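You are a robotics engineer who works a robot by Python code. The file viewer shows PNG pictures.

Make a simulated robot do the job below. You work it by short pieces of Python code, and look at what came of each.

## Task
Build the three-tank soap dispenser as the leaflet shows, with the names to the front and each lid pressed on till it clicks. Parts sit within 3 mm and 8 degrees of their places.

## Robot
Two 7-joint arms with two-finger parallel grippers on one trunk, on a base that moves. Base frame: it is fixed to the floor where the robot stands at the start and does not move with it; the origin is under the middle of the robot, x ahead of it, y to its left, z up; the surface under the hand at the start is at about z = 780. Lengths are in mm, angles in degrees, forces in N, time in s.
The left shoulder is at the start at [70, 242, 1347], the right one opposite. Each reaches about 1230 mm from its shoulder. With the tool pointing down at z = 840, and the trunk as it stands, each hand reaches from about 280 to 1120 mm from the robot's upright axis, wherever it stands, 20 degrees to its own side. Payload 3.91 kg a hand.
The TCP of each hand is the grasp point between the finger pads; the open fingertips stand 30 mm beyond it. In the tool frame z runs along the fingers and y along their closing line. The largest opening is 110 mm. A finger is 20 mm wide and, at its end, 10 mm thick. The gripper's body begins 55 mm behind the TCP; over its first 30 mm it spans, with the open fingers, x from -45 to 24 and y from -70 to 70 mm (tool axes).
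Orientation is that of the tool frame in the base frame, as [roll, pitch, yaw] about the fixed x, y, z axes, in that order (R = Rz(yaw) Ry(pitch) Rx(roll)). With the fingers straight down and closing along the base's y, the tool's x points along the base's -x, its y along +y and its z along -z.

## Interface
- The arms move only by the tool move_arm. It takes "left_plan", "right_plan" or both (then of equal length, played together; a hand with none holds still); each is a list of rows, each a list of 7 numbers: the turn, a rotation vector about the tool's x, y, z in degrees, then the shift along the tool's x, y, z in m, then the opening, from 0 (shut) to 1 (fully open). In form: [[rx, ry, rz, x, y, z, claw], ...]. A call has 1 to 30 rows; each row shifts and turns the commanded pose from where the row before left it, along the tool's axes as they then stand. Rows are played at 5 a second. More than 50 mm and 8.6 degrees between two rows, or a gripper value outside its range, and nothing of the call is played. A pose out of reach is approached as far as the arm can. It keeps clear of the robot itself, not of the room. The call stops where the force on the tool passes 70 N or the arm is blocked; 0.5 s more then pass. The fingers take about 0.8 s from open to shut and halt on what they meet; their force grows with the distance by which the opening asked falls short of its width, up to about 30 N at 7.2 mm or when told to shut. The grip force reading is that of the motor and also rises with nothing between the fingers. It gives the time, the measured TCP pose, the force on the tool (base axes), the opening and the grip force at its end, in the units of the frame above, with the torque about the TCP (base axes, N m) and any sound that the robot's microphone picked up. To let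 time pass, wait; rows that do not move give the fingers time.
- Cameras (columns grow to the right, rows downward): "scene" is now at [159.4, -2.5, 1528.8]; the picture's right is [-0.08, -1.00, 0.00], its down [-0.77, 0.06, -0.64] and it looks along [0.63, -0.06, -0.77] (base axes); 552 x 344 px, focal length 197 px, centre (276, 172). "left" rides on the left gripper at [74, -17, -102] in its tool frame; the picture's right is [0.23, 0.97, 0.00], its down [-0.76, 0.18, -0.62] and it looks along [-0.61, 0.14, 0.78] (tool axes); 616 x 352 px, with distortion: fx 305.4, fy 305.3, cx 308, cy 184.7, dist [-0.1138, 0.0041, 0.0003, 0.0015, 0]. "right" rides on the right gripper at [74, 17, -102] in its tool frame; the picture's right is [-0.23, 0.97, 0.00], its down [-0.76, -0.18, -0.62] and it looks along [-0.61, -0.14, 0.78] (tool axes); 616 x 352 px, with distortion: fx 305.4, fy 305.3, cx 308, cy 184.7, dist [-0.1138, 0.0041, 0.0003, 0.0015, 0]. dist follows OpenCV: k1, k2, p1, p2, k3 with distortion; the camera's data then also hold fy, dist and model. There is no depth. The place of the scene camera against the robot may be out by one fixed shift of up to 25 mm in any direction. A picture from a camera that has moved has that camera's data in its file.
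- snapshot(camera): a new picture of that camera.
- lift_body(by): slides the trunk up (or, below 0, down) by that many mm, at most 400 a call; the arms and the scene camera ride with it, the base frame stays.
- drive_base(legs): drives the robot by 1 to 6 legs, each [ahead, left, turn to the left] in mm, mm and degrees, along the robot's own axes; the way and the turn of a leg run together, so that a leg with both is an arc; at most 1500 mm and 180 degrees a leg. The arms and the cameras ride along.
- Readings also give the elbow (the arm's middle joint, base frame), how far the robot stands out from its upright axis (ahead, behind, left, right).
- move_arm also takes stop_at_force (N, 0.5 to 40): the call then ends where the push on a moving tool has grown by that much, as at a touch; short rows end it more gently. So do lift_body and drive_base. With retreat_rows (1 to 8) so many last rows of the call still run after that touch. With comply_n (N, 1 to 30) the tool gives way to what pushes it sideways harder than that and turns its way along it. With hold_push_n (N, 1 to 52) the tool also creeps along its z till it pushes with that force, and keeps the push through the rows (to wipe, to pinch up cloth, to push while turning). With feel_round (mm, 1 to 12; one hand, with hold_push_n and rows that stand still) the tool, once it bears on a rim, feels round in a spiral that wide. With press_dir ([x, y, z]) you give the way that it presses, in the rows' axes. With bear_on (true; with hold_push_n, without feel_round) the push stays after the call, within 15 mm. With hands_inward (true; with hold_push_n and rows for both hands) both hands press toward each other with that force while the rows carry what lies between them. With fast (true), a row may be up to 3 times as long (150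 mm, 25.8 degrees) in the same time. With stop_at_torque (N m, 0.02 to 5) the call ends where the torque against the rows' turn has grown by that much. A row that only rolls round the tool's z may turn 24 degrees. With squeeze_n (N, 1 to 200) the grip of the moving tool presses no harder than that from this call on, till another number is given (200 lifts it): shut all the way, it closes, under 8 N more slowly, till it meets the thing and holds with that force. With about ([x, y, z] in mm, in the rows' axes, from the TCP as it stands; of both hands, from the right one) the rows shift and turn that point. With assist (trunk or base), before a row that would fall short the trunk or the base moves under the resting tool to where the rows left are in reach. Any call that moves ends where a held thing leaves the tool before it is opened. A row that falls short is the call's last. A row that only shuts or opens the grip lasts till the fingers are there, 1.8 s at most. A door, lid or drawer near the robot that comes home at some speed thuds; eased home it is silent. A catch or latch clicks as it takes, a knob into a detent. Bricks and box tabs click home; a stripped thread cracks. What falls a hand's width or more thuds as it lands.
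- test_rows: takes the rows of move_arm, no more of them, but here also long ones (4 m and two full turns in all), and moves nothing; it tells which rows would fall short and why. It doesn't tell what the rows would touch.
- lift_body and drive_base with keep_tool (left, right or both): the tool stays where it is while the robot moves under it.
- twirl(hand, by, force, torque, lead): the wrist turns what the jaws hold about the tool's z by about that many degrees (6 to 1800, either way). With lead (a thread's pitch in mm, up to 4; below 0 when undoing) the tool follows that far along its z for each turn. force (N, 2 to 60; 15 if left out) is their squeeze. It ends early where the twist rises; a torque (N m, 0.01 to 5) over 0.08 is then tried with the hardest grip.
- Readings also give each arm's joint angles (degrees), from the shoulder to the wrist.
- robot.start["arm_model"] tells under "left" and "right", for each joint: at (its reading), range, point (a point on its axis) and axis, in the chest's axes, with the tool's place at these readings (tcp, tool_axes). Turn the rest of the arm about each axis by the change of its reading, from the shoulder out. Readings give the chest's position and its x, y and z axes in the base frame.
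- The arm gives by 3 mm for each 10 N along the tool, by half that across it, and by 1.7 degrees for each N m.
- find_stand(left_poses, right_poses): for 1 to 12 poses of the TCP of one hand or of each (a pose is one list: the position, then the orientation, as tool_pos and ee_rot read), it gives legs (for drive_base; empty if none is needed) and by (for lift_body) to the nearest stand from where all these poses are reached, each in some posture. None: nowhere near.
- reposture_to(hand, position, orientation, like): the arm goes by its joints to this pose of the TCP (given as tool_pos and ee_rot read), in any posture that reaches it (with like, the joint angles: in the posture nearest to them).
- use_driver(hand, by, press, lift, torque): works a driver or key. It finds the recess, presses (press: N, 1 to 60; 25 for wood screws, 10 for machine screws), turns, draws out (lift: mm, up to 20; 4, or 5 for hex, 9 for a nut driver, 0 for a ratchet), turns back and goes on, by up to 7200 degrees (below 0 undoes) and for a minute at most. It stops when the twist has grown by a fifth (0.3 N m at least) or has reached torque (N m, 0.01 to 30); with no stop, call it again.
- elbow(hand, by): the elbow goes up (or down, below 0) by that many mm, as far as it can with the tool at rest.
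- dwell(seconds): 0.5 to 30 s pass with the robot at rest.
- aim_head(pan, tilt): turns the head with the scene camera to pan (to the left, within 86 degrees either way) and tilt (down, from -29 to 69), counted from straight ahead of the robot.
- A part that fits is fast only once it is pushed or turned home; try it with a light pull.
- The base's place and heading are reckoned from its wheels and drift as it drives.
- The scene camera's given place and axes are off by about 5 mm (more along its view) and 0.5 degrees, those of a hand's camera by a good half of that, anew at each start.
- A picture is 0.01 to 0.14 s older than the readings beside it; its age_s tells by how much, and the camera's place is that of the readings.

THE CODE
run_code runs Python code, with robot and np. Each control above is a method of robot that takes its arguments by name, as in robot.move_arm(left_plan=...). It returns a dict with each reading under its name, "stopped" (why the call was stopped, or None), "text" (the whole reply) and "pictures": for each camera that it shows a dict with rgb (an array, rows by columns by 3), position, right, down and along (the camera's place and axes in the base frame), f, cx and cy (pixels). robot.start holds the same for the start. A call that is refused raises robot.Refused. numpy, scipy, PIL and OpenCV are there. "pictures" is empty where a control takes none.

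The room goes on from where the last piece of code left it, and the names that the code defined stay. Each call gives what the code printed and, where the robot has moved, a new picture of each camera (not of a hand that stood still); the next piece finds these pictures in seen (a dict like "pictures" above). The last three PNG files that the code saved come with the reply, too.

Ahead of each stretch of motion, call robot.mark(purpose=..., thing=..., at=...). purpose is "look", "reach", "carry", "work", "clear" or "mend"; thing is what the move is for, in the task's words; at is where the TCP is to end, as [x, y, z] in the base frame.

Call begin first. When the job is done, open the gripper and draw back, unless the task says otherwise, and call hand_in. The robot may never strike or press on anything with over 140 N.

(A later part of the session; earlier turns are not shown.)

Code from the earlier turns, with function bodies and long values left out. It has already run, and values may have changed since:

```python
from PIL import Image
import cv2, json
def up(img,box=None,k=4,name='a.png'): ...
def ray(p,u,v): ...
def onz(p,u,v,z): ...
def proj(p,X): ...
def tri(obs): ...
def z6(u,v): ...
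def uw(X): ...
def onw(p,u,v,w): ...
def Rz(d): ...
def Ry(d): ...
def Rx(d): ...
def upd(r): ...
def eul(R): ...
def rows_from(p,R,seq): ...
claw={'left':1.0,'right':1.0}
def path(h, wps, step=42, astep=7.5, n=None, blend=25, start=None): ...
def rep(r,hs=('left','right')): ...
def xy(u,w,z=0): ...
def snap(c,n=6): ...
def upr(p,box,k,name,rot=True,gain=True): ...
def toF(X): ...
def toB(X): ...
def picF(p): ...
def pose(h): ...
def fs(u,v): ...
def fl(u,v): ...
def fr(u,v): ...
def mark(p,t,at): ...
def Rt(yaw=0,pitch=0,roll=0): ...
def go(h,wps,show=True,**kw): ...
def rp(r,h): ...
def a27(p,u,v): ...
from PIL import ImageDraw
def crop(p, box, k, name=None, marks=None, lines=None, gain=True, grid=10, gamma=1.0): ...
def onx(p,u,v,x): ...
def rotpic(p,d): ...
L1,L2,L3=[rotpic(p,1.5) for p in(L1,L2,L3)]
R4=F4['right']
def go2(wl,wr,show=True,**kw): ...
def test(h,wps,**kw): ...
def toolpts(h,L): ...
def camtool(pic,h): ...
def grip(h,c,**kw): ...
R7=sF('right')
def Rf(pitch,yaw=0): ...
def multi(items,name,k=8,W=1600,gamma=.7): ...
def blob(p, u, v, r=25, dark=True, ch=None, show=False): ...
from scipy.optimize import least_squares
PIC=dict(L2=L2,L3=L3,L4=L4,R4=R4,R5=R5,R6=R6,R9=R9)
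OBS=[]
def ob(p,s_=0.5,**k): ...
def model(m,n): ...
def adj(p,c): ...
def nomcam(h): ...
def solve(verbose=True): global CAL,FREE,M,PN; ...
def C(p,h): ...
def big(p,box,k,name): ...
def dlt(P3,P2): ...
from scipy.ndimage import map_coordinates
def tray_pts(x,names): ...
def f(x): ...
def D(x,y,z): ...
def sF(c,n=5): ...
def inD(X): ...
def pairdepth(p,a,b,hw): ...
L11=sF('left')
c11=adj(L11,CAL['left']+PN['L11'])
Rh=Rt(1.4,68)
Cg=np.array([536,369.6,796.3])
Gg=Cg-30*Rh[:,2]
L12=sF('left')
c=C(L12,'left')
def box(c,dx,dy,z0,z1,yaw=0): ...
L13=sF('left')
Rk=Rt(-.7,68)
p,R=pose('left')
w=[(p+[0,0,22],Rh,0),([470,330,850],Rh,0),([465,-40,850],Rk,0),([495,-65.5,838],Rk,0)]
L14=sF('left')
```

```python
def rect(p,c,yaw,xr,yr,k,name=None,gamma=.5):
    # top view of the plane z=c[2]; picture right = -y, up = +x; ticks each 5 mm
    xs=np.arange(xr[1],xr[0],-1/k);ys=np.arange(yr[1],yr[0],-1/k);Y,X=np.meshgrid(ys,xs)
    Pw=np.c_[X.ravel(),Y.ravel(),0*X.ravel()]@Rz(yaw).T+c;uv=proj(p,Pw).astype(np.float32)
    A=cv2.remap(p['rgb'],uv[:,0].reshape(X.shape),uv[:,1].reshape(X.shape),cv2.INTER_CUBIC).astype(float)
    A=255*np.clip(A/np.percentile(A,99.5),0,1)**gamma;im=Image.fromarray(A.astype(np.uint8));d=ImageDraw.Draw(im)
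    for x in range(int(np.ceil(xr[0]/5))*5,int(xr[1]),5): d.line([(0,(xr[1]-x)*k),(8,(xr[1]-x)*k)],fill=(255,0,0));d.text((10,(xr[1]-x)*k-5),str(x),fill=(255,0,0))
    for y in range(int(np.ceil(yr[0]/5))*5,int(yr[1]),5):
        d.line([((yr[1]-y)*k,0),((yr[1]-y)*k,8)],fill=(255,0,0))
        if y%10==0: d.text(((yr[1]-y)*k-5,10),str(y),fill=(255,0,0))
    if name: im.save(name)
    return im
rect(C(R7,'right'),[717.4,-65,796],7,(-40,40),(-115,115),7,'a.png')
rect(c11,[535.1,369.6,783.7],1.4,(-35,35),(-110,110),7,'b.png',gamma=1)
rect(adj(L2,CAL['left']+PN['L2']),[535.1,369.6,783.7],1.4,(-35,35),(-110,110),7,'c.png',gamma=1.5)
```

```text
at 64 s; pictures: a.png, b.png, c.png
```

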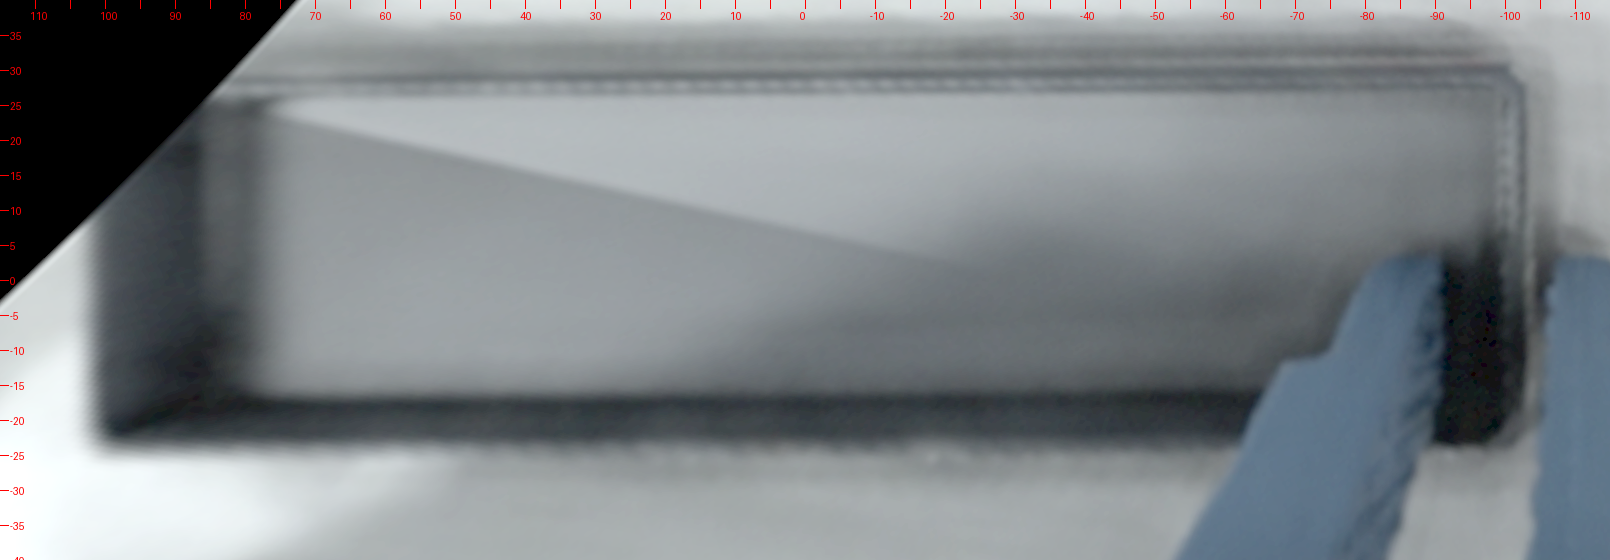

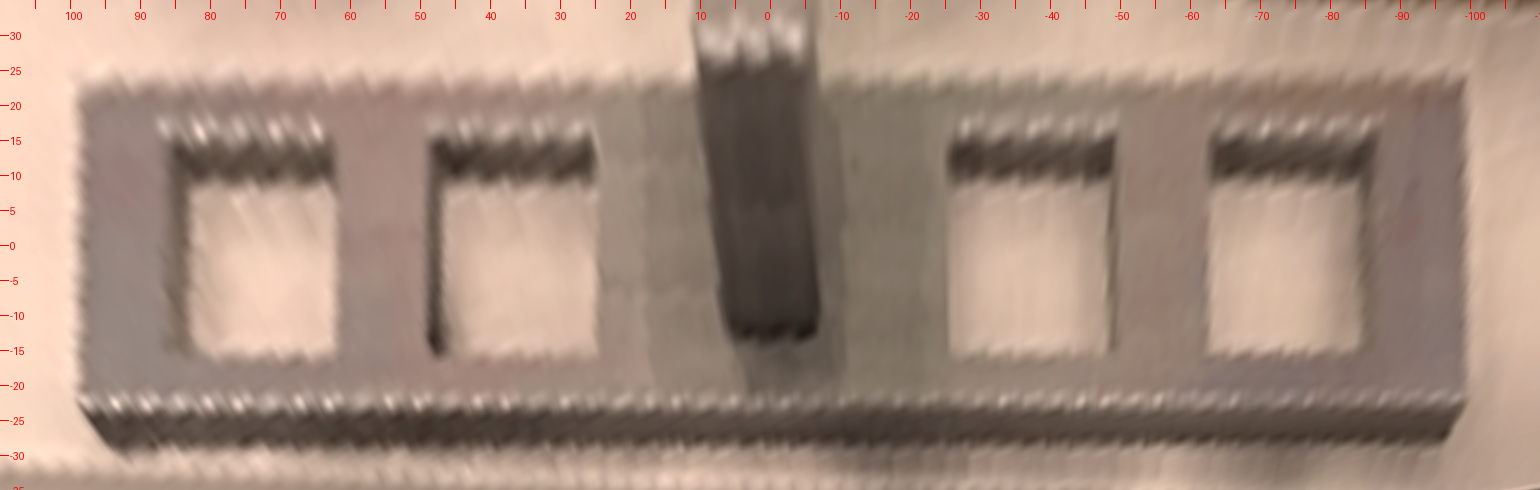

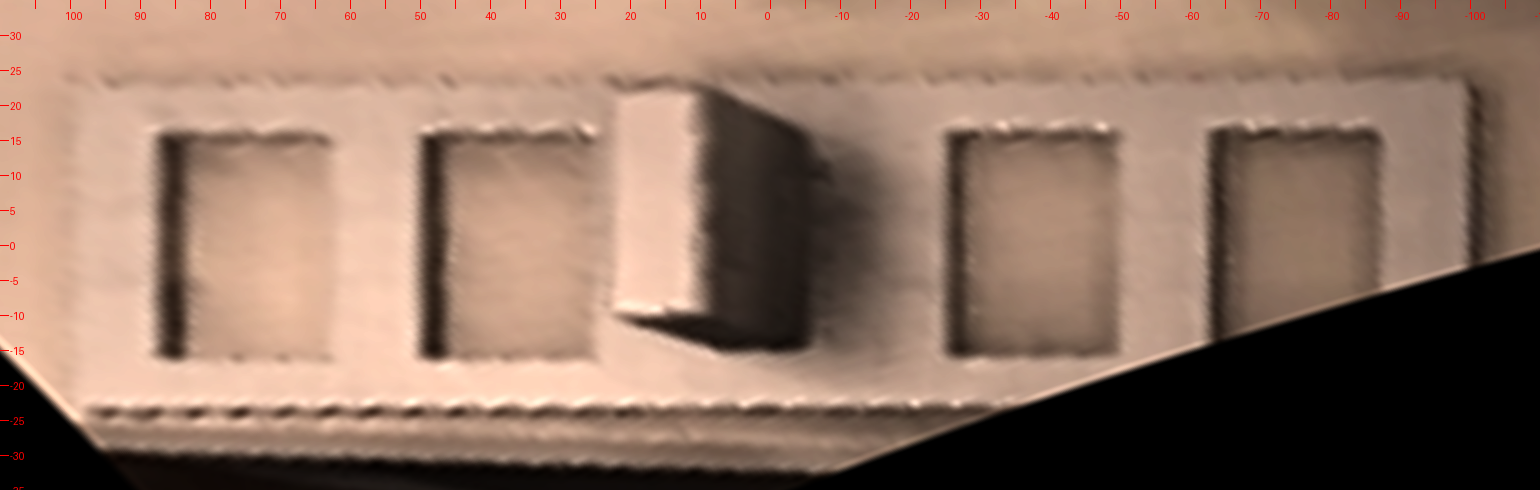

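```python
multi([(L14,(60,50,100,85)),(L14,(500,138,535,168)),(L14,(82,3,150,70)),(L14,(452,95,522,135)),(L13,(62,52,95,80)),(L13,(505,140,535,168)),(L14,(72,175,95,200)),(L14,(450,230,475,255))],'a.png',k=11,gamma=.6)
```

```text
at 64 s; pictures: a.png
```

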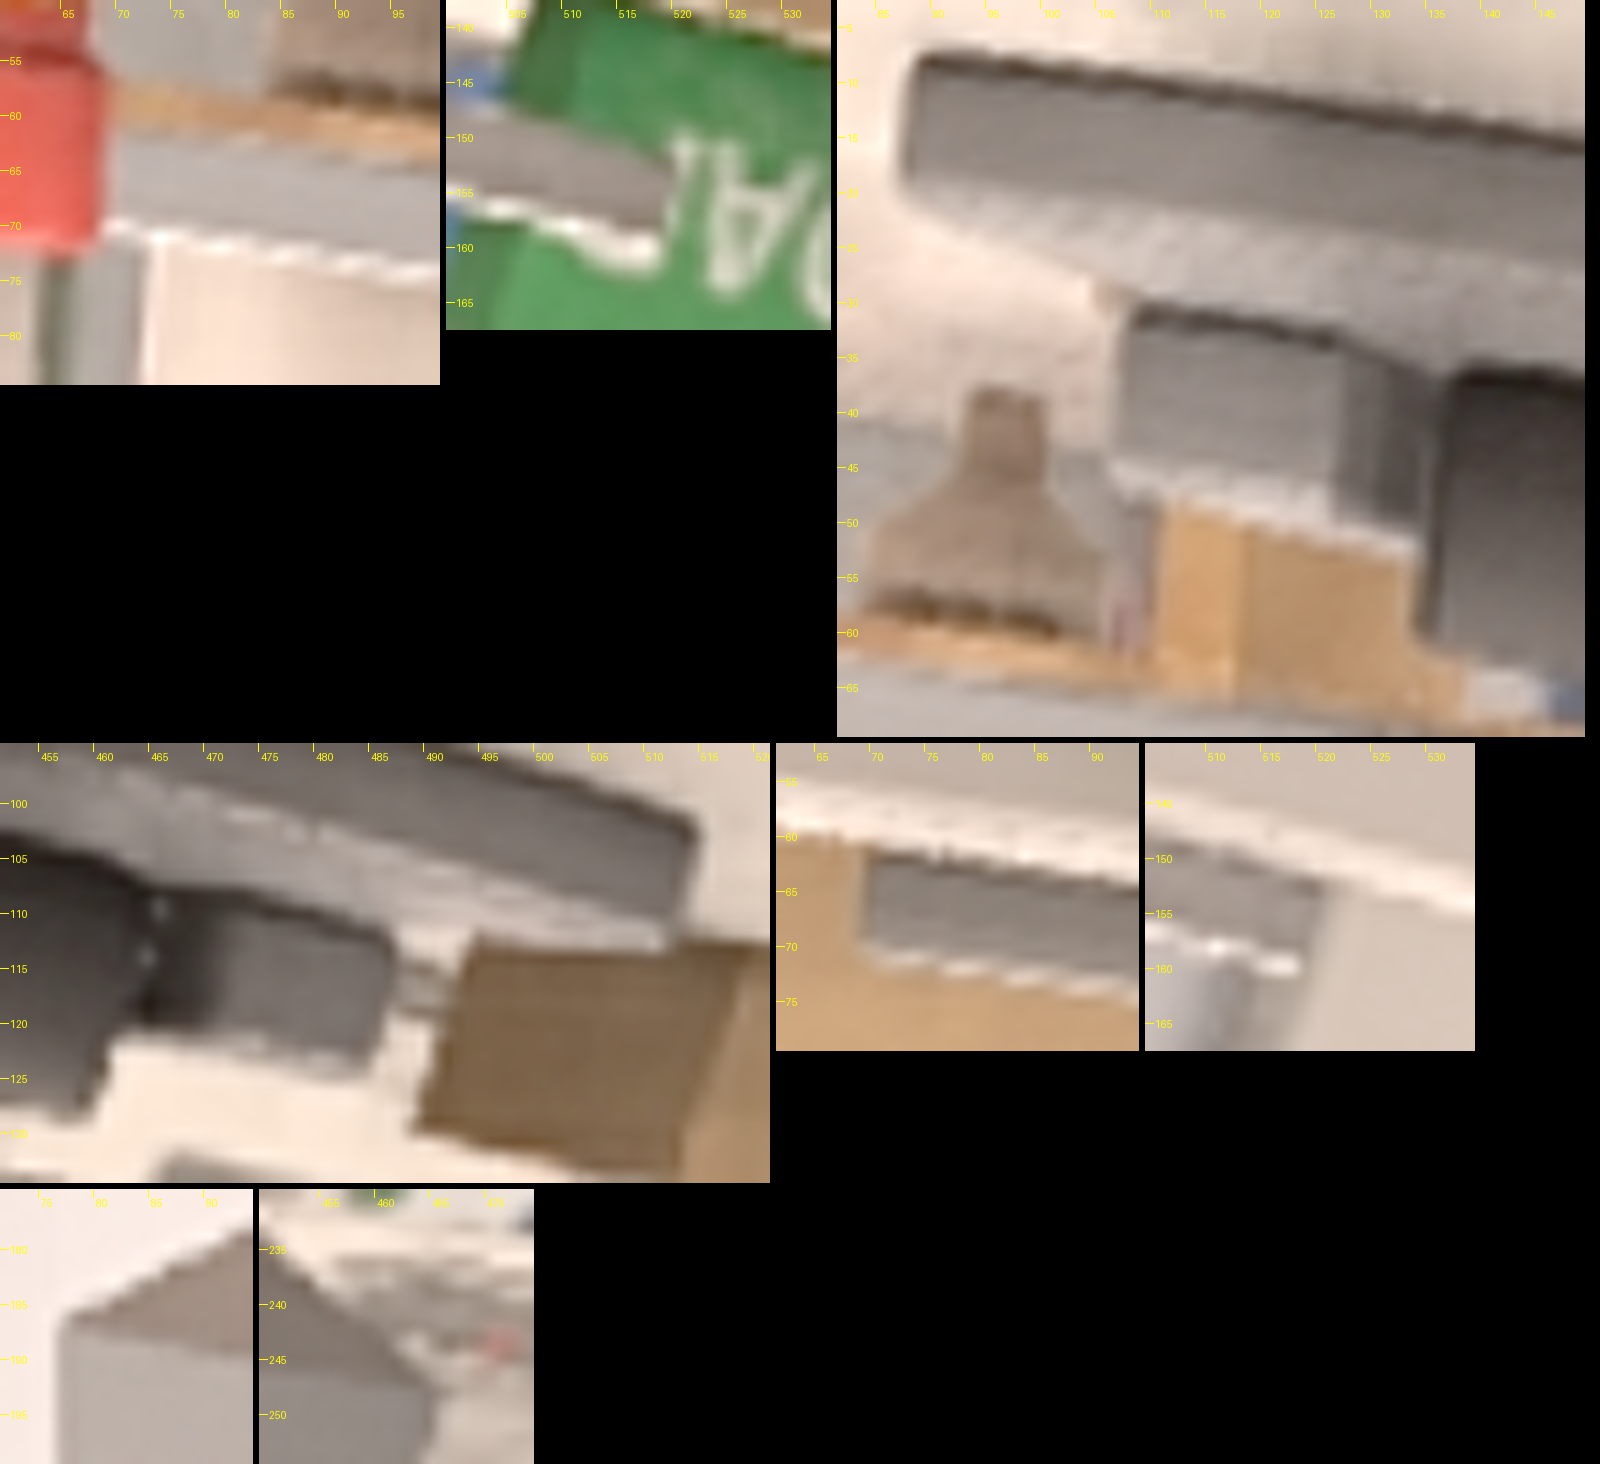

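```python
c14=C(L14,'left')
print('apron',pairdepth(c14,(87.7,13.5),(514.2,106.5),120),'rails',pairdepth(c14,(106.8,39),(486.5,118.5),120),'shelf',pairdepth(c14,(76.6,187.3),(466.3,247.7),120))
for hw in(104.5,105): print('tray',hw,pairdepth(c14,(134.3,55),(460.8,124),hw))
for hw in(98.5,99,99.5,100): print('grate',hw,pairdepth(c14,(68.9,66),(519.8,156),hw))
c13=C(L13,'left');p13=L13['tp']
print('grate on table',[np.round(onx(c13,*uv,x),1) for uv,x in(((69.2,66),514.5),((519.8,156),509.6))],p13,L12['tp'])
print(L14['tp'],(L14['position']-L14['tp'])@L14['tR'],(L13['position']-L13['tp'])@L13['tR'],(L12['position']-L12['tp'])@L12['tR'])
print('tray top',inD(onx(c14,135,62,564.5)),inD(onx(c14,459,129,565.5)),'grate bottom',inD(onx(c14,70,61,498)),inD(onx(c14,520,152,500.5)))
```

```text
apron [-50.74, 0.21, -107.84, -108.43] rails [-28.58, 0.29, -98.04, -99.1] shelf [-52.0, 0.06, -14.55, -15.95]
tray 104.5 [-24.79, 0.8, -91.57, -91.57]
tray 105 [-23.88, 0.88, -91.61, -91.6]
grate 98.5 [-92.13, -1.05, -81.13, -81.79]
grate 99 [-91.5, -0.98, -81.11, -81.78]
grate 99.5 [-90.88, -0.9, -81.1, -81.77]
grate 100 [-90.26, -0.82, -81.08, -81.75]
grate on table [array([514.5, 270.9, 780.5]), array([509.6, 468.1, 780.5])] [508.  368.5 808.4] [506.7 368.9 808.7]
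[494.1 -66.3 837.7] [  74.7  -16.4 -101.4] [  74.3  -16.7 -101.4] [  74.5  -17.4 -100.4]
tray top [ -24.4 -102.6  -87.6] [-25.4 105.3 -88.1] grate bottom [-90.9 -99.4 -83.1] [-90.4  99.3 -83.6]
at 64 s; pictures: none, as the robot has not moved
```

```python
def rel(h,ds,c=None,step=20,rot=None,**kw):
    # shifts (in frame F) from the commanded pose, one after another
    p,R=pose(h);c=claw[h] if c is None else c;w=[];q=p.copy()
    for d in ds: q=q+np.array(d,float);w.append((q.copy(),R if rot is None else rot@R,c))
    return go(h,w,step=step,**kw)
r=rel('left',[Rz(-.7)@[70.7,1.85,0]],step=18)
L15=sF('left')
r=rel('left',[[0,0,-24]],step=4,stop_at_force=2)
L16=sF('left');multi([(L15,(30,30,560,190)),(L16,(30,30,560,190))],'a.png',k=3,gamma=.55)
```

```text
t=65.4 stop=None left [564.9 -63.8 836.9] [  0.3 -67.5  -0.7] F [ 1.   0.5 -1.8] T [-0.0, 0.02, -0.03] w 12.8 g 30.1 q [19.9, 22.8, -76.6, 108.4, -42.7, -77.3, 84.0]
  | left joints allow a turn about the tool's z of: [320.0, -120.0]
t=66.7 stop=stopped in row 4 (left hand): the force on the tool changed by as much as was asked; the commanded pose now lies on the row's line, as far along as the tool got left [565.5 -64.7 833.5] [  0.3 -67.5  -0.7] F [ 0.8  1.  -1.8] T [-0.01, 0.01, -0.01] w 12.8 g 30.5 q [19.6, 22.7, -76.5, 108.0, -42.9, -76.9, 84.2]
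  | left joints allow a turn about the tool's z of: [320.0, -120.0]
  | stopped in row 4 (left hand): the force on the tool changed by as much as was asked; the commanded pose now lies on the row's line, as far along as the tool got
at 67 s; pictures: scene, left, a.png
```

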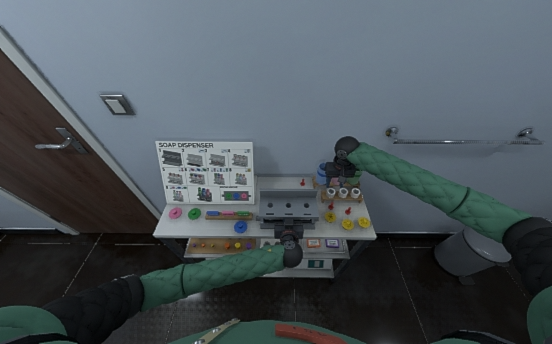

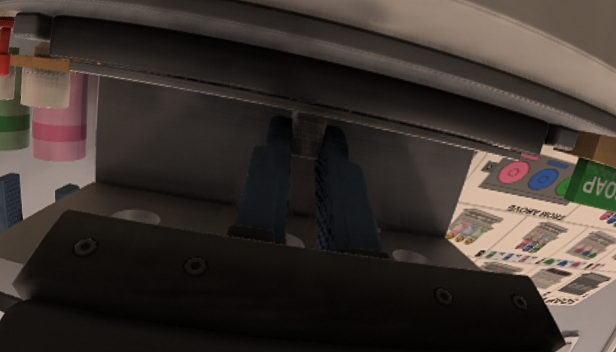

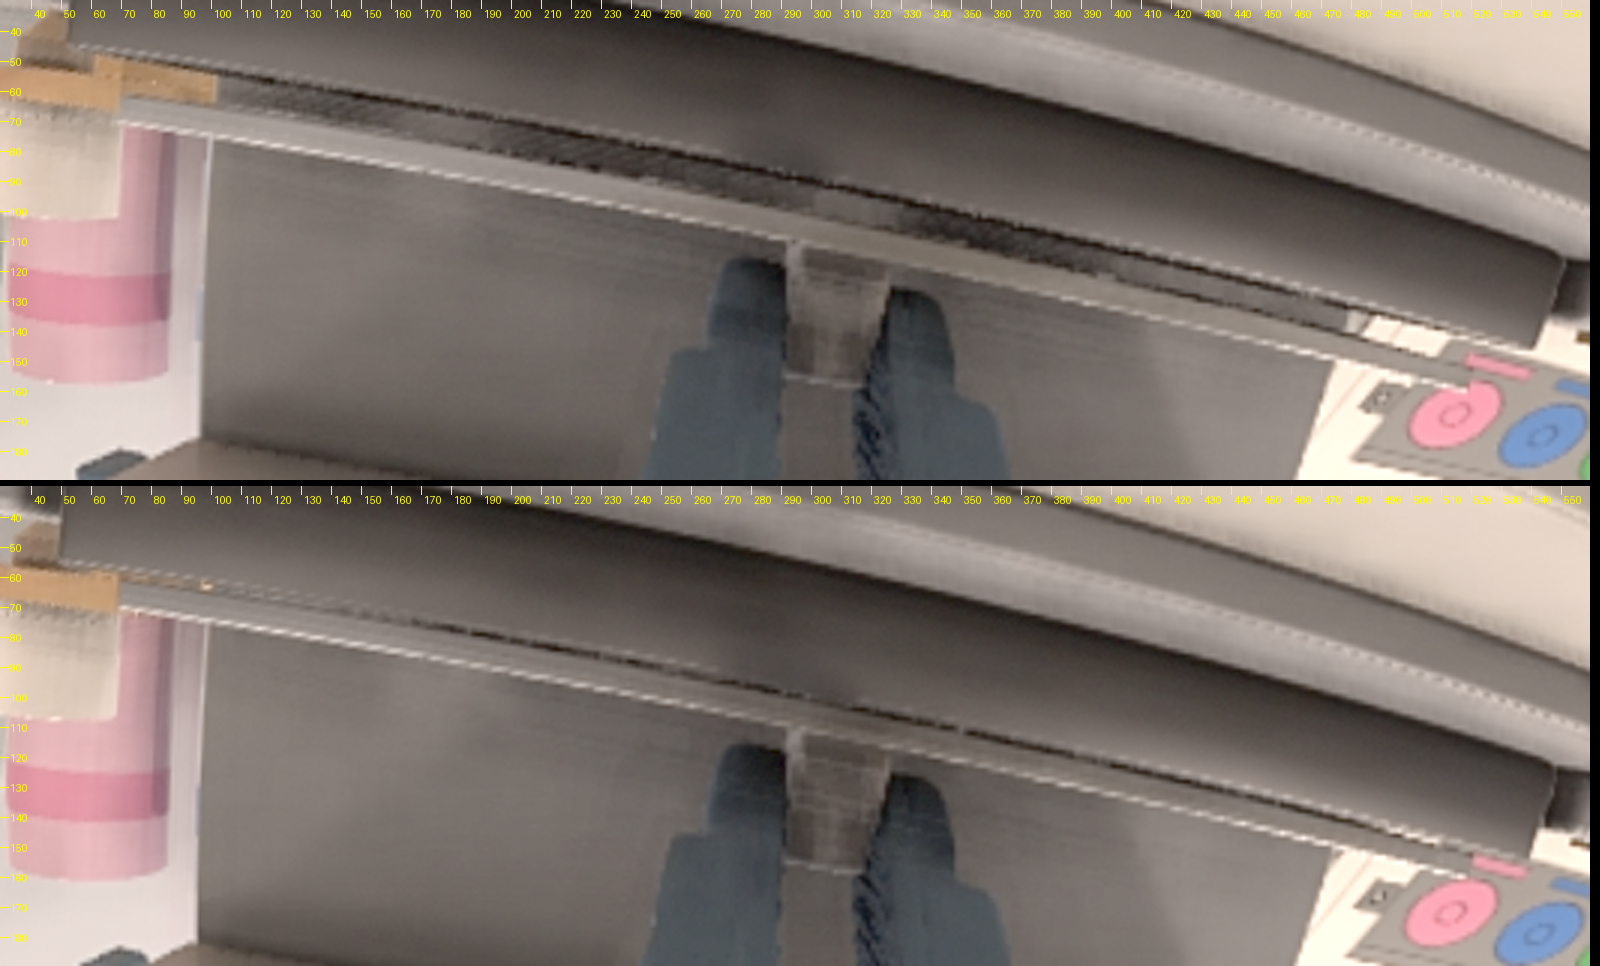

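```python
multi([(L16,(5,10,85,80)),(L16,(505,115,585,168))],'a.png',k=9,gamma=.55)
```

```text
at 67 s; pictures: a.png
```

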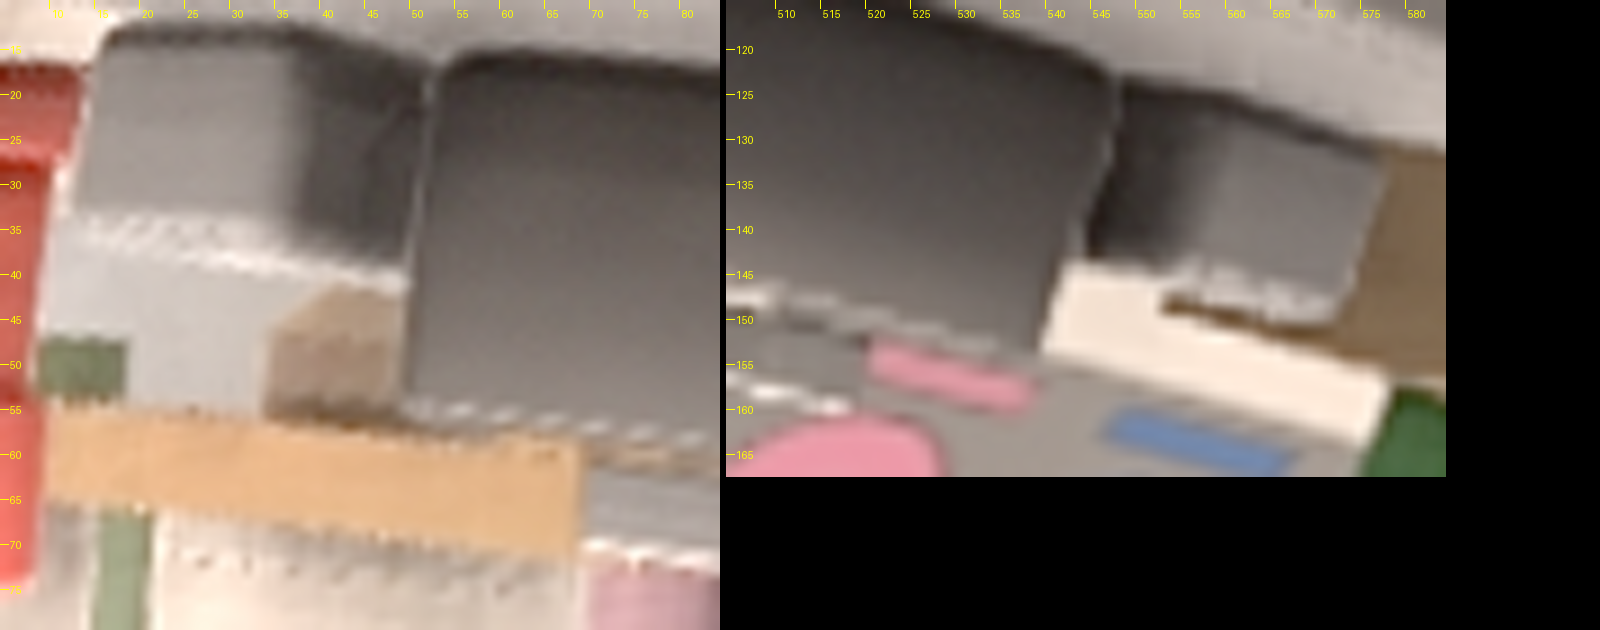

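```python
c16=C(L16,'left')
print('rails',pairdepth(c16,(13.3,25),(575.6,140),120))
for hw in(104.5,105): print('tray',hw,pairdepth(c16,(48.9,48),(540.6,149),hw))
for hw in(98.6,99,100): print('grate',hw,pairdepth(c16,(68.9,66),(519.8,156),hw))
print('tray top',inD(onx(c16,70,58,564.5)),inD(onx(c16,520,151,567)),'grate bottom',inD(onx(c16,70,61,568.5)),inD(onx(c16,520,152,571)))
```

```text
rails [-29.0, 0.09, -98.76, -99.72]
tray 104.5 [-25.26, 0.88, -91.11, -91.46]
tray 105 [-24.69, 0.95, -91.13, -91.47]
grate 98.6 [-20.38, 1.22, -85.22, -85.94]
grate 99 [-19.88, 1.28, -85.2, -85.93]
grate 100 [-18.63, 1.43, -85.17, -85.91]
tray top [-24.5 -93.8 -88.3] [-23.8  96.7 -88.2] grate bottom [-20.4 -96.4 -87.2] [-19.9 100.5 -87.7]
at 67 s; pictures: none, as the robot has not moved
```

```python
r=rel('left',[[-1.3,-.3,0],[0,0,-19]],step=3,stop_at_force=2.5,blend=0)
L17=sF('left');multi([(L17,(0,20,600,200))],'a.png',k=2.6,gamma=.55)
```

```text
t=67.8 stop=stopped in row 3 (left hand): the force on the tool changed by as much as was asked; the commanded pose now lies on the row's line, as far along as the tool got left [564.6 -65.2 833.5] [  0.3 -67.5  -0.7] F [ 0.2 -0.4 -0.5] T [-0.02, 0.05, -0.04] w 12.8 g 30.5 q [19.5, 22.6, -76.4, 107.9, -43.0, -76.9, 84.1]
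  | left joints allow a turn about the tool's z of: [320.0, -120.0]
  | stopped in row 3 (left hand): the force on the tool changed by as much as was asked; the commanded pose now lies on the row's line, as far along as the tool got
at 68 s; pictures: scene, a.png
```

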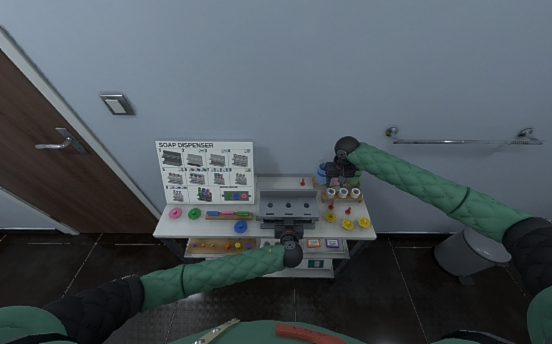

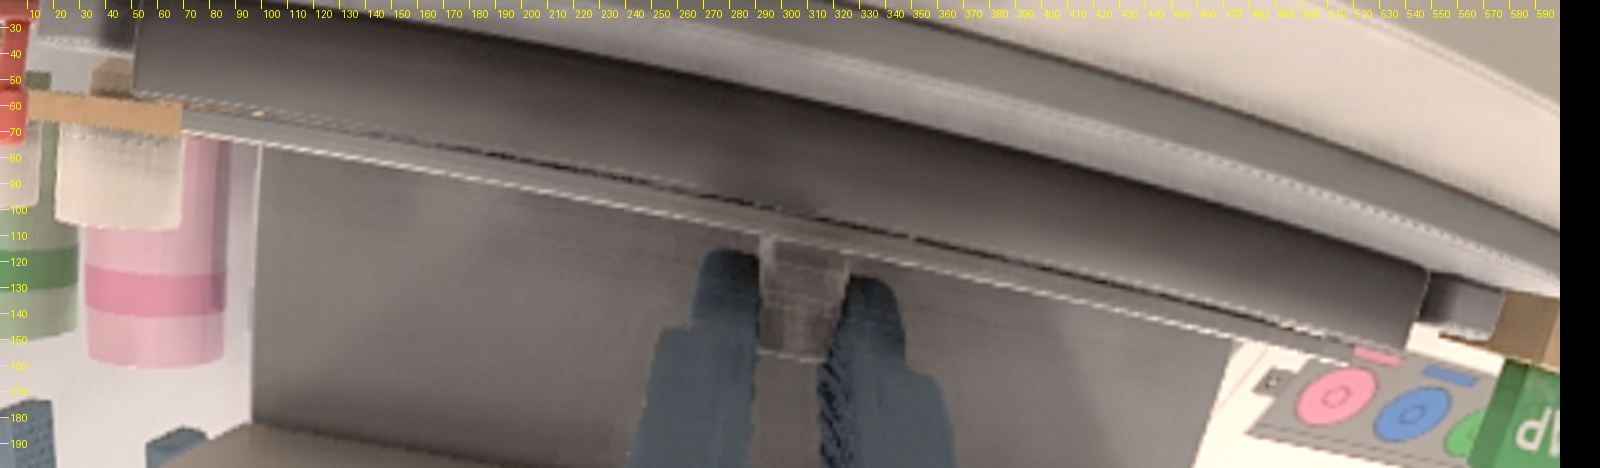

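```python
def edge(p,u,v,du,dv,r=4,half=2,ch=None):
    # sub-pixel place of the strongest step along (du,dv) near (u,v)
    A=p['rgb'].astype(float);A=A.mean(2) if ch is None else A@np.array(ch,float)
    d=np.array([du,dv],float);d/=np.linalg.norm(d);n=np.array([-d[1],d[0]]);t=np.arange(-r,r+.01,.1)
    pr=np.mean([map_coordinates(A,[v+t*d[1]+k*n[1],u+t*d[0]+k*n[0]],order=3,mode='nearest') for k in np.arange(-half,half+.1,.5)],0)
    g=np.abs(np.gradient(pr));i=np.argmax(g);lo,hi=max(0,i-10),min(len(t),i+11);tt=(t[lo:hi]*g[lo:hi]**2).sum()/(g[lo:hi]**2).sum()
    return u+tt*d[0],v+tt*d[1]
for p in(L15,L16,L17):
    c=C(p,'left');dv=-10 if p is L15 else 0
    a_=edge(p,49.5-dv*.25,48+dv,1,.08);b_=edge(p,540.5-dv*.15,149+dv,1,.28);ra=edge(p,13.5-dv*.2,26+dv*.7,1,.15);rb=edge(p,575-dv*.15,140+dv*.7,1,.28)
    print(np.round([a_,b_,ra,rb],1).tolist(),'tray',pairdepth(c,a_,b_,104.5),'rails',pairdepth(c,ra,rb,120),'grate',pairdepth(c,(68.9,66),(519.8,156),98.6))
multi([(L17,(40,40,120,80)),(L17,(470,130,550,170)),(L17,(260,85,340,125))],'a.png',k=9,gamma=.55)
```

```text
[[52.3, 38.0], [543.9, 139.5], [15.1, 18.9], [578.1, 133.4]] tray [-26.26, 1.13, -91.98, -92.87] rails [-30.49, 0.05, -98.12, -99.78] grate [-21.96, 0.82, -82.2, -82.85]
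[[49.3, 48.0], [540.7, 149.1], [12.5, 25.8], [575.9, 140.3]] tray [-25.2, 1.02, -91.14, -91.45] rails [-29.33, -0.02, -98.4, -99.62] grate [-20.38, 1.22, -85.22, -85.94]
[[50.7, 48.1], [541.5, 149.3], [13.9, 26.1], [576.5, 140.4]] tray [-25.29, 1.15, -91.37, -91.67] rails [-29.3, 0.16, -98.55, -99.87] grate [-20.57, 0.78, -85.43, -86.15]
at 68 s; pictures: a.png
```

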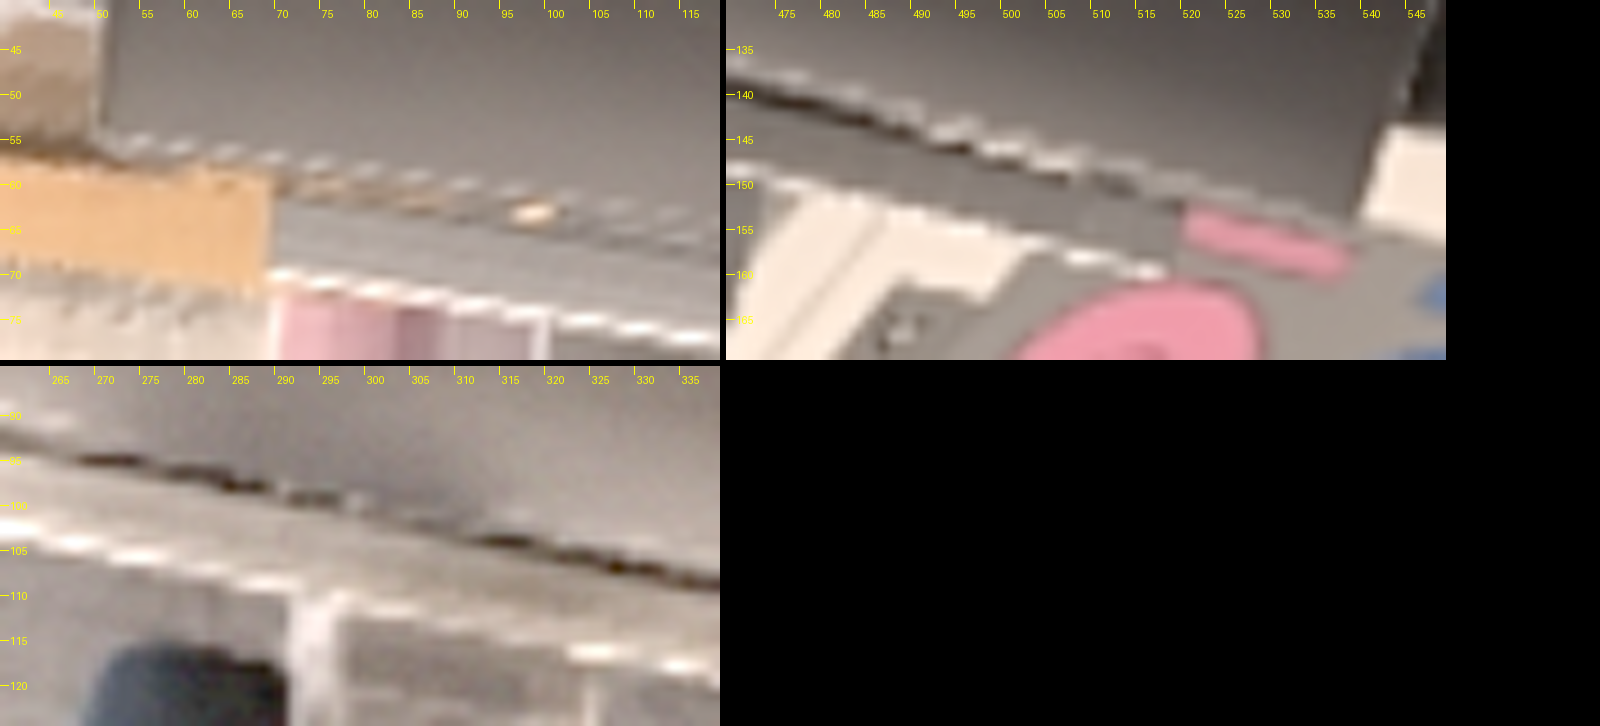

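```python
r=rel('left',[[-1.5,0,1.2]],step=3)
p=sF('left');c=C(p,'left');a_=edge(p,51,46,1,.08);b_=edge(p,540.5,146,1,.28);print('tray',pairdepth(c,a_,b_,104.5),'grate',pairdepth(c,(68.9,66),(519.8,156),98.6))
r=rel('left',[[0,0,-20]],step=3,stop_at_force=2.5)
L18=sF('left');multi([(L18,(0,20,600,200))],'a.png',k=2.6,gamma=.55)
```

```text
t=68.4 stop=None left [564.7 -64.4 834. ] [  0.3 -67.5  -0.7] F [-0.2  0.6 -0.9] T [-0.01, 0.03, -0.02] w 12.8 g 29.8 q [19.4, 22.7, -76.4, 108.1, -43.1, -77.0, 84.1]
  | left joints allow a turn about the tool's z of: [320.0, -120.0]
tray [-25.08, 1.65, -91.73, -92.61] grate [-22.07, 1.38, -84.92, -85.74]
t=69.6 stop=stopped in row 3 (left hand): the force on the tool changed by as much as was asked; the commanded pose now lies on the row's line, as far along as the tool got left [562.6 -64.1 833.1] [  0.3 -67.5  -0.7] F [-0.1  0.  -0.7] T [-0.03, 0.05, -0.01] w 12.8 g 29.8 q [19.3, 22.7, -76.3, 108.0, -43.2, -76.9, 84.1]
  | left joints allow a turn about the tool's z of: [320.0, -120.0]
  | stopped in row 3 (left hand): the force on the tool changed by as much as was asked; the commanded pose now lies on the row's line, as far along as the tool got
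at 70 s; pictures: scene, a.png
```

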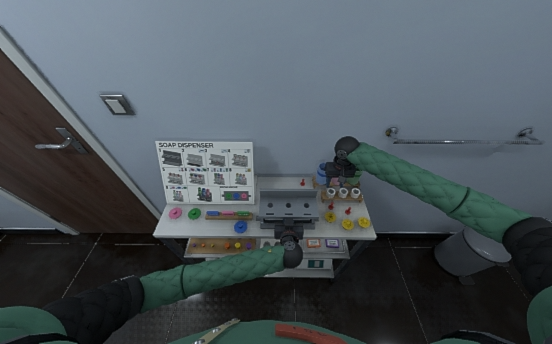

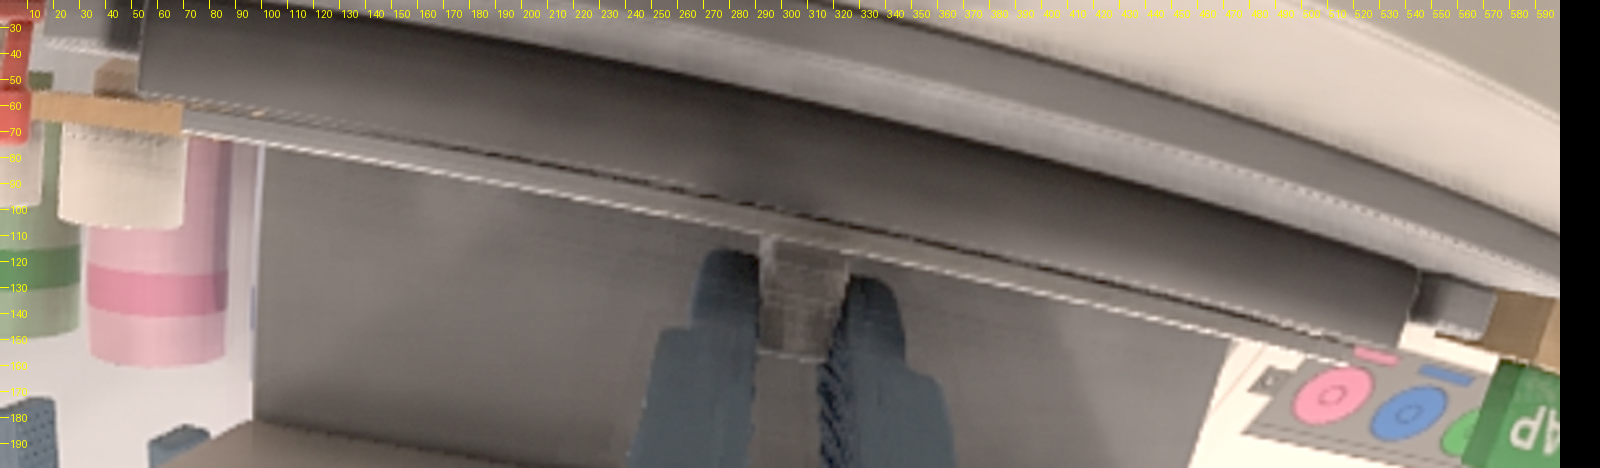

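```python
def gm(p):
    c=C(p,'left');a_=edge(p,54,46,1,.08,r=5);b_=edge(p,538.5,146,1,.28,r=5);print(np.round([a_,b_],1).tolist(),'tray',pairdepth(c,a_,b_,105),'grate',pairdepth(c,(68.9,66),(519.8,156),100))
gm(L18)
r=rel('left',[[-1.6,0,1.0]],step=3);gm(sF('left'))
r=rel('left',[[0,0,-20]],step=3,stop_at_force=2.5)
L19=sF('left');multi([(L19,(0,20,600,200))],'a.png',k=2.6,gamma=.55)
```

```text
[[53.1, 45.9], [539.3, 146.2]] tray [-25.02, -0.06, -92.37, -92.67] grate [-20.73, -0.1, -85.41, -86.0]
t=70.0 stop=None left [561.3 -64.4 834.5] [  0.3 -67.5  -0.8] F [-0.2  0.7 -0.9] T [0.02, 0.05, -0.01] w 12.8 g 29.8 q [19.2, 22.7, -76.3, 108.2, -43.3, -77.0, 84.0]
  | left joints allow a turn about the tool's z of: [320.0, -120.0]
[[56.4, 46.2], [535.2, 145.1]] tray [-24.85, -0.7, -92.34, -92.89] grate [-22.96, -0.51, -85.28, -86.14]
t=72.0 stop=stopped in row 7 (left hand): the force on the tool changed by as much as was asked; the commanded pose now lies on the row's line, as far along as the tool got left [561.4 -64.8 820.5] [  0.3 -67.5  -0.7] F [-0.5  0.9 -1.2] T [-0.01, 0.0, 0.03] w 12.8 g 29.6 q [18.6, 22.5, -76.2, 106.8, -44.0, -76.0, 84.9]
  | left joints allow a turn about the tool's z of: [320.0, -110.0]
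  | stopped in row 7 (left hand): the force on the tool changed by as much as was asked; the commanded pose now lies on the row's line, as far along as the tool got
at 72 s; pictures: scene, left, a.png
```

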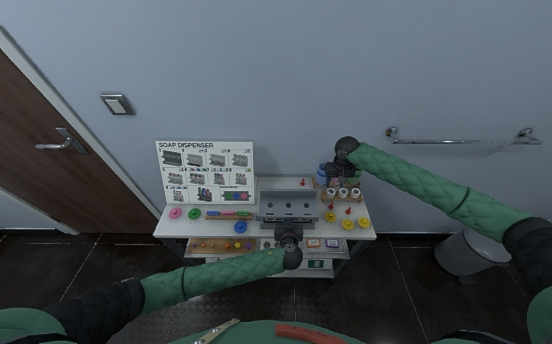

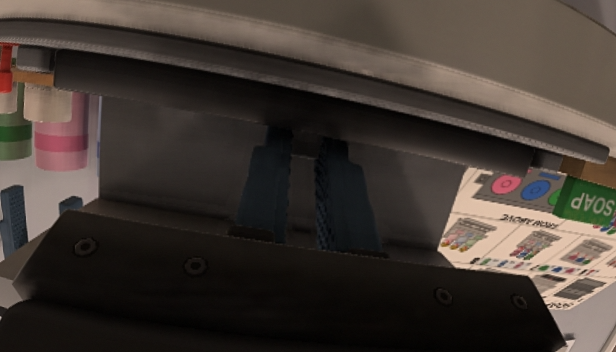

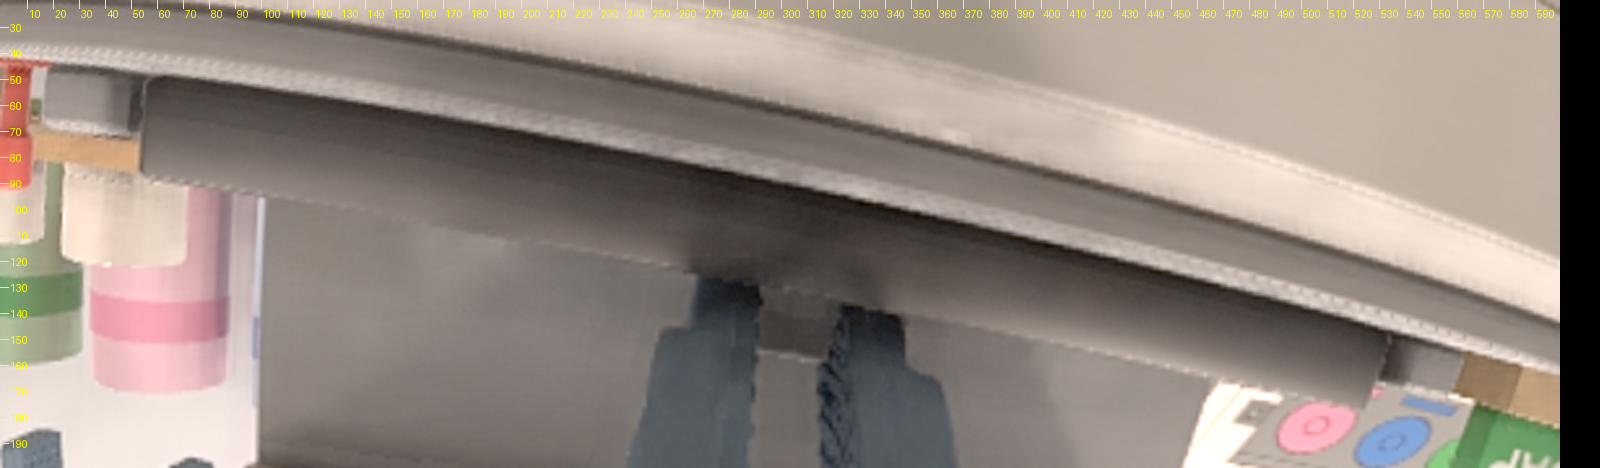

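```python
mark('clear','grate',[440,-30,900])
grip('left',.26)
p,R=pose('left')
r=go('left',[(p+[-25,0,14],R,.26),([485,-55,860],Rt(-3,56),.26),([450,-20,910],Rt(-8,38),.6)],blend=10,step=32)
L20=sF('left');crop(L20,(60,10,520,200),3.4,'a.png',gamma=.55,grid=20)
def circ(c,r,n=72,a0=0,a1=360):
    t=np.radians(np.linspace(a0,a1,n));return np.array(c,float)+r*np.c_[np.cos(t),np.sin(t),0*t]
def cedges(p,c,r,a0=0,a1=360,w=4,sign=0,ch=None,n=60):
    A=p['rgb'].astype(float);A=A.mean(2) if ch is None else A@np.array(ch,float)
    P0=proj(p,circ(c,r,n,a0,a1));P1=proj(p,circ(c,r+.5,n,a0,a1));T=proj(p,circ(c,r,n,a0+1,a1+1))-P0
    out=[]
    for q,q1,tg in zip(P0,P1,T):
        d=np.array([-tg[1],tg[0]]);d/=np.linalg.norm(d);d*=np.sign(d@(q1-q))
        if not(3<q[0]<612 and 3<q[1]<348): continue
        t=np.arange(-w,w+.01,.1);nn=np.array([-d[1],d[0]])
        pr=np.mean([map_coordinates(A,[q[1]+t*d[1]+k*nn[1],q[0]+t*d[0]+k*nn[0]],order=3,mode='nearest') for k in(-.7,0,.7)],0)
        g=np.gradient(pr);g=np.abs(g) if sign==0 else np.maximum(g*sign,0);i=np.argmax(g)
        if i<3 or i>len(t)-4 or g[i]<.15: continue
        lo,hi=max(0,i-10),min(len(t),i+11);tt=(t[lo:hi]*g[lo:hi]**2).sum()/(g[lo:hi]**2).sum();out.append(q+tt*d)
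    return np.array(out)
def fitc(p,c,r,arcs=((0,360),),fixr=False,w=4,sign=0,ch=None,it=3,quiet=False):
    # horizontal circle at height c[2]; returns centre, radius
    c=np.array(c,float)
    for i in range(it):
        E=np.vstack([e for e in[cedges(p,c,r,a0,a1,w if i==0 else min(w,2.5),sign,ch,max(8,int((a1-a0)/6))) for a0,a1 in arcs] if len(e)])
        Q=np.array([onz(p,u,v,c[2])[:2] for u,v in E])
        f=lambda x:np.linalg.norm(Q-x[:2],axis=1)-(r if fixr else x[2])
        so=least_squares(f,[c[0],c[1],r],loss='cauchy',f_scale=.25);c[:2]=so.x[:2];r=r if fixr else so.x[2]
    if not quiet: print('circle',np.round(c,2).tolist(),'r',round(r,2),'n',len(E),'mad',round(float(np.median(np.abs(so.fun))),2))
    return c,r
R13=sF('right');c13r=C(R13,'right')
for z in(848,851):
  for y in(-273.4,-331,-389):
    fitc(c13r,[693.5,y,z],12.5,sign=1,arcs=((0,360),) if y!=-331 else ((100,350),))
fitc(c13r,[693.5,-273.4,850],18,sign=-1,arcs=((-100,100),))
fitc(C(R4,'right'),[693.5,-273.4,850],12.5,sign=1)
print(FREE['w1'],FREE['rackFL'])
```

```text
t=72.5 stop=None left [561.2 -64.6 820. ] [  0.3 -68.   -0.8] F [-0.2 -0.5  0.7] T [0.03, 0.02, -0.02] w 28.9 g 0.0 q [18.6, 22.5, -76.3, 106.7, -44.6, -75.9, 85.2]
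  | left joints allow a turn about the tool's z of: [320.0, -110.0]
t=74.6 stop=None left [450.7 -19.6 910.6] [  0.2 -37.8  -8.3] F [ 0.5 -0.2  0.2] T [-0.01, 0.01, -0.01] w 65.4 g 0.1 q [17.1, 28.9, -71.2, 130.5, -9.5, -91.9, 65.5]
  | left joints allow a turn about the tool's z of: [320.0, -130.0]
circle [693.56, -273.97, 848.0] r 12.92 n 60 mad 0.1
circle [692.97, -330.04, 848.0] r 12.8 n 38 mad 0.13
circle [692.44, -386.04, 848.0] r 12.66 n 60 mad 0.09
circle [692.17, -273.68, 851.0] r 12.73 n 60 mad 0.11
circle [691.57, -328.87, 851.0] r 12.59 n 38 mad 0.13
circle [691.06, -384.01, 851.0] r 12.47 n 60 mad 0.1
circle [693.11, -273.72, 850.0] r 18.56 n 33 mad 0.09
circle [695.03, -274.66, 850.0] r 13.2 n 60 mad 0.22
[ 693.6 -273.3  850.2] [ 673.6 -236.9  814.4]
at 75 s; pictures: scene, left, a.png
```

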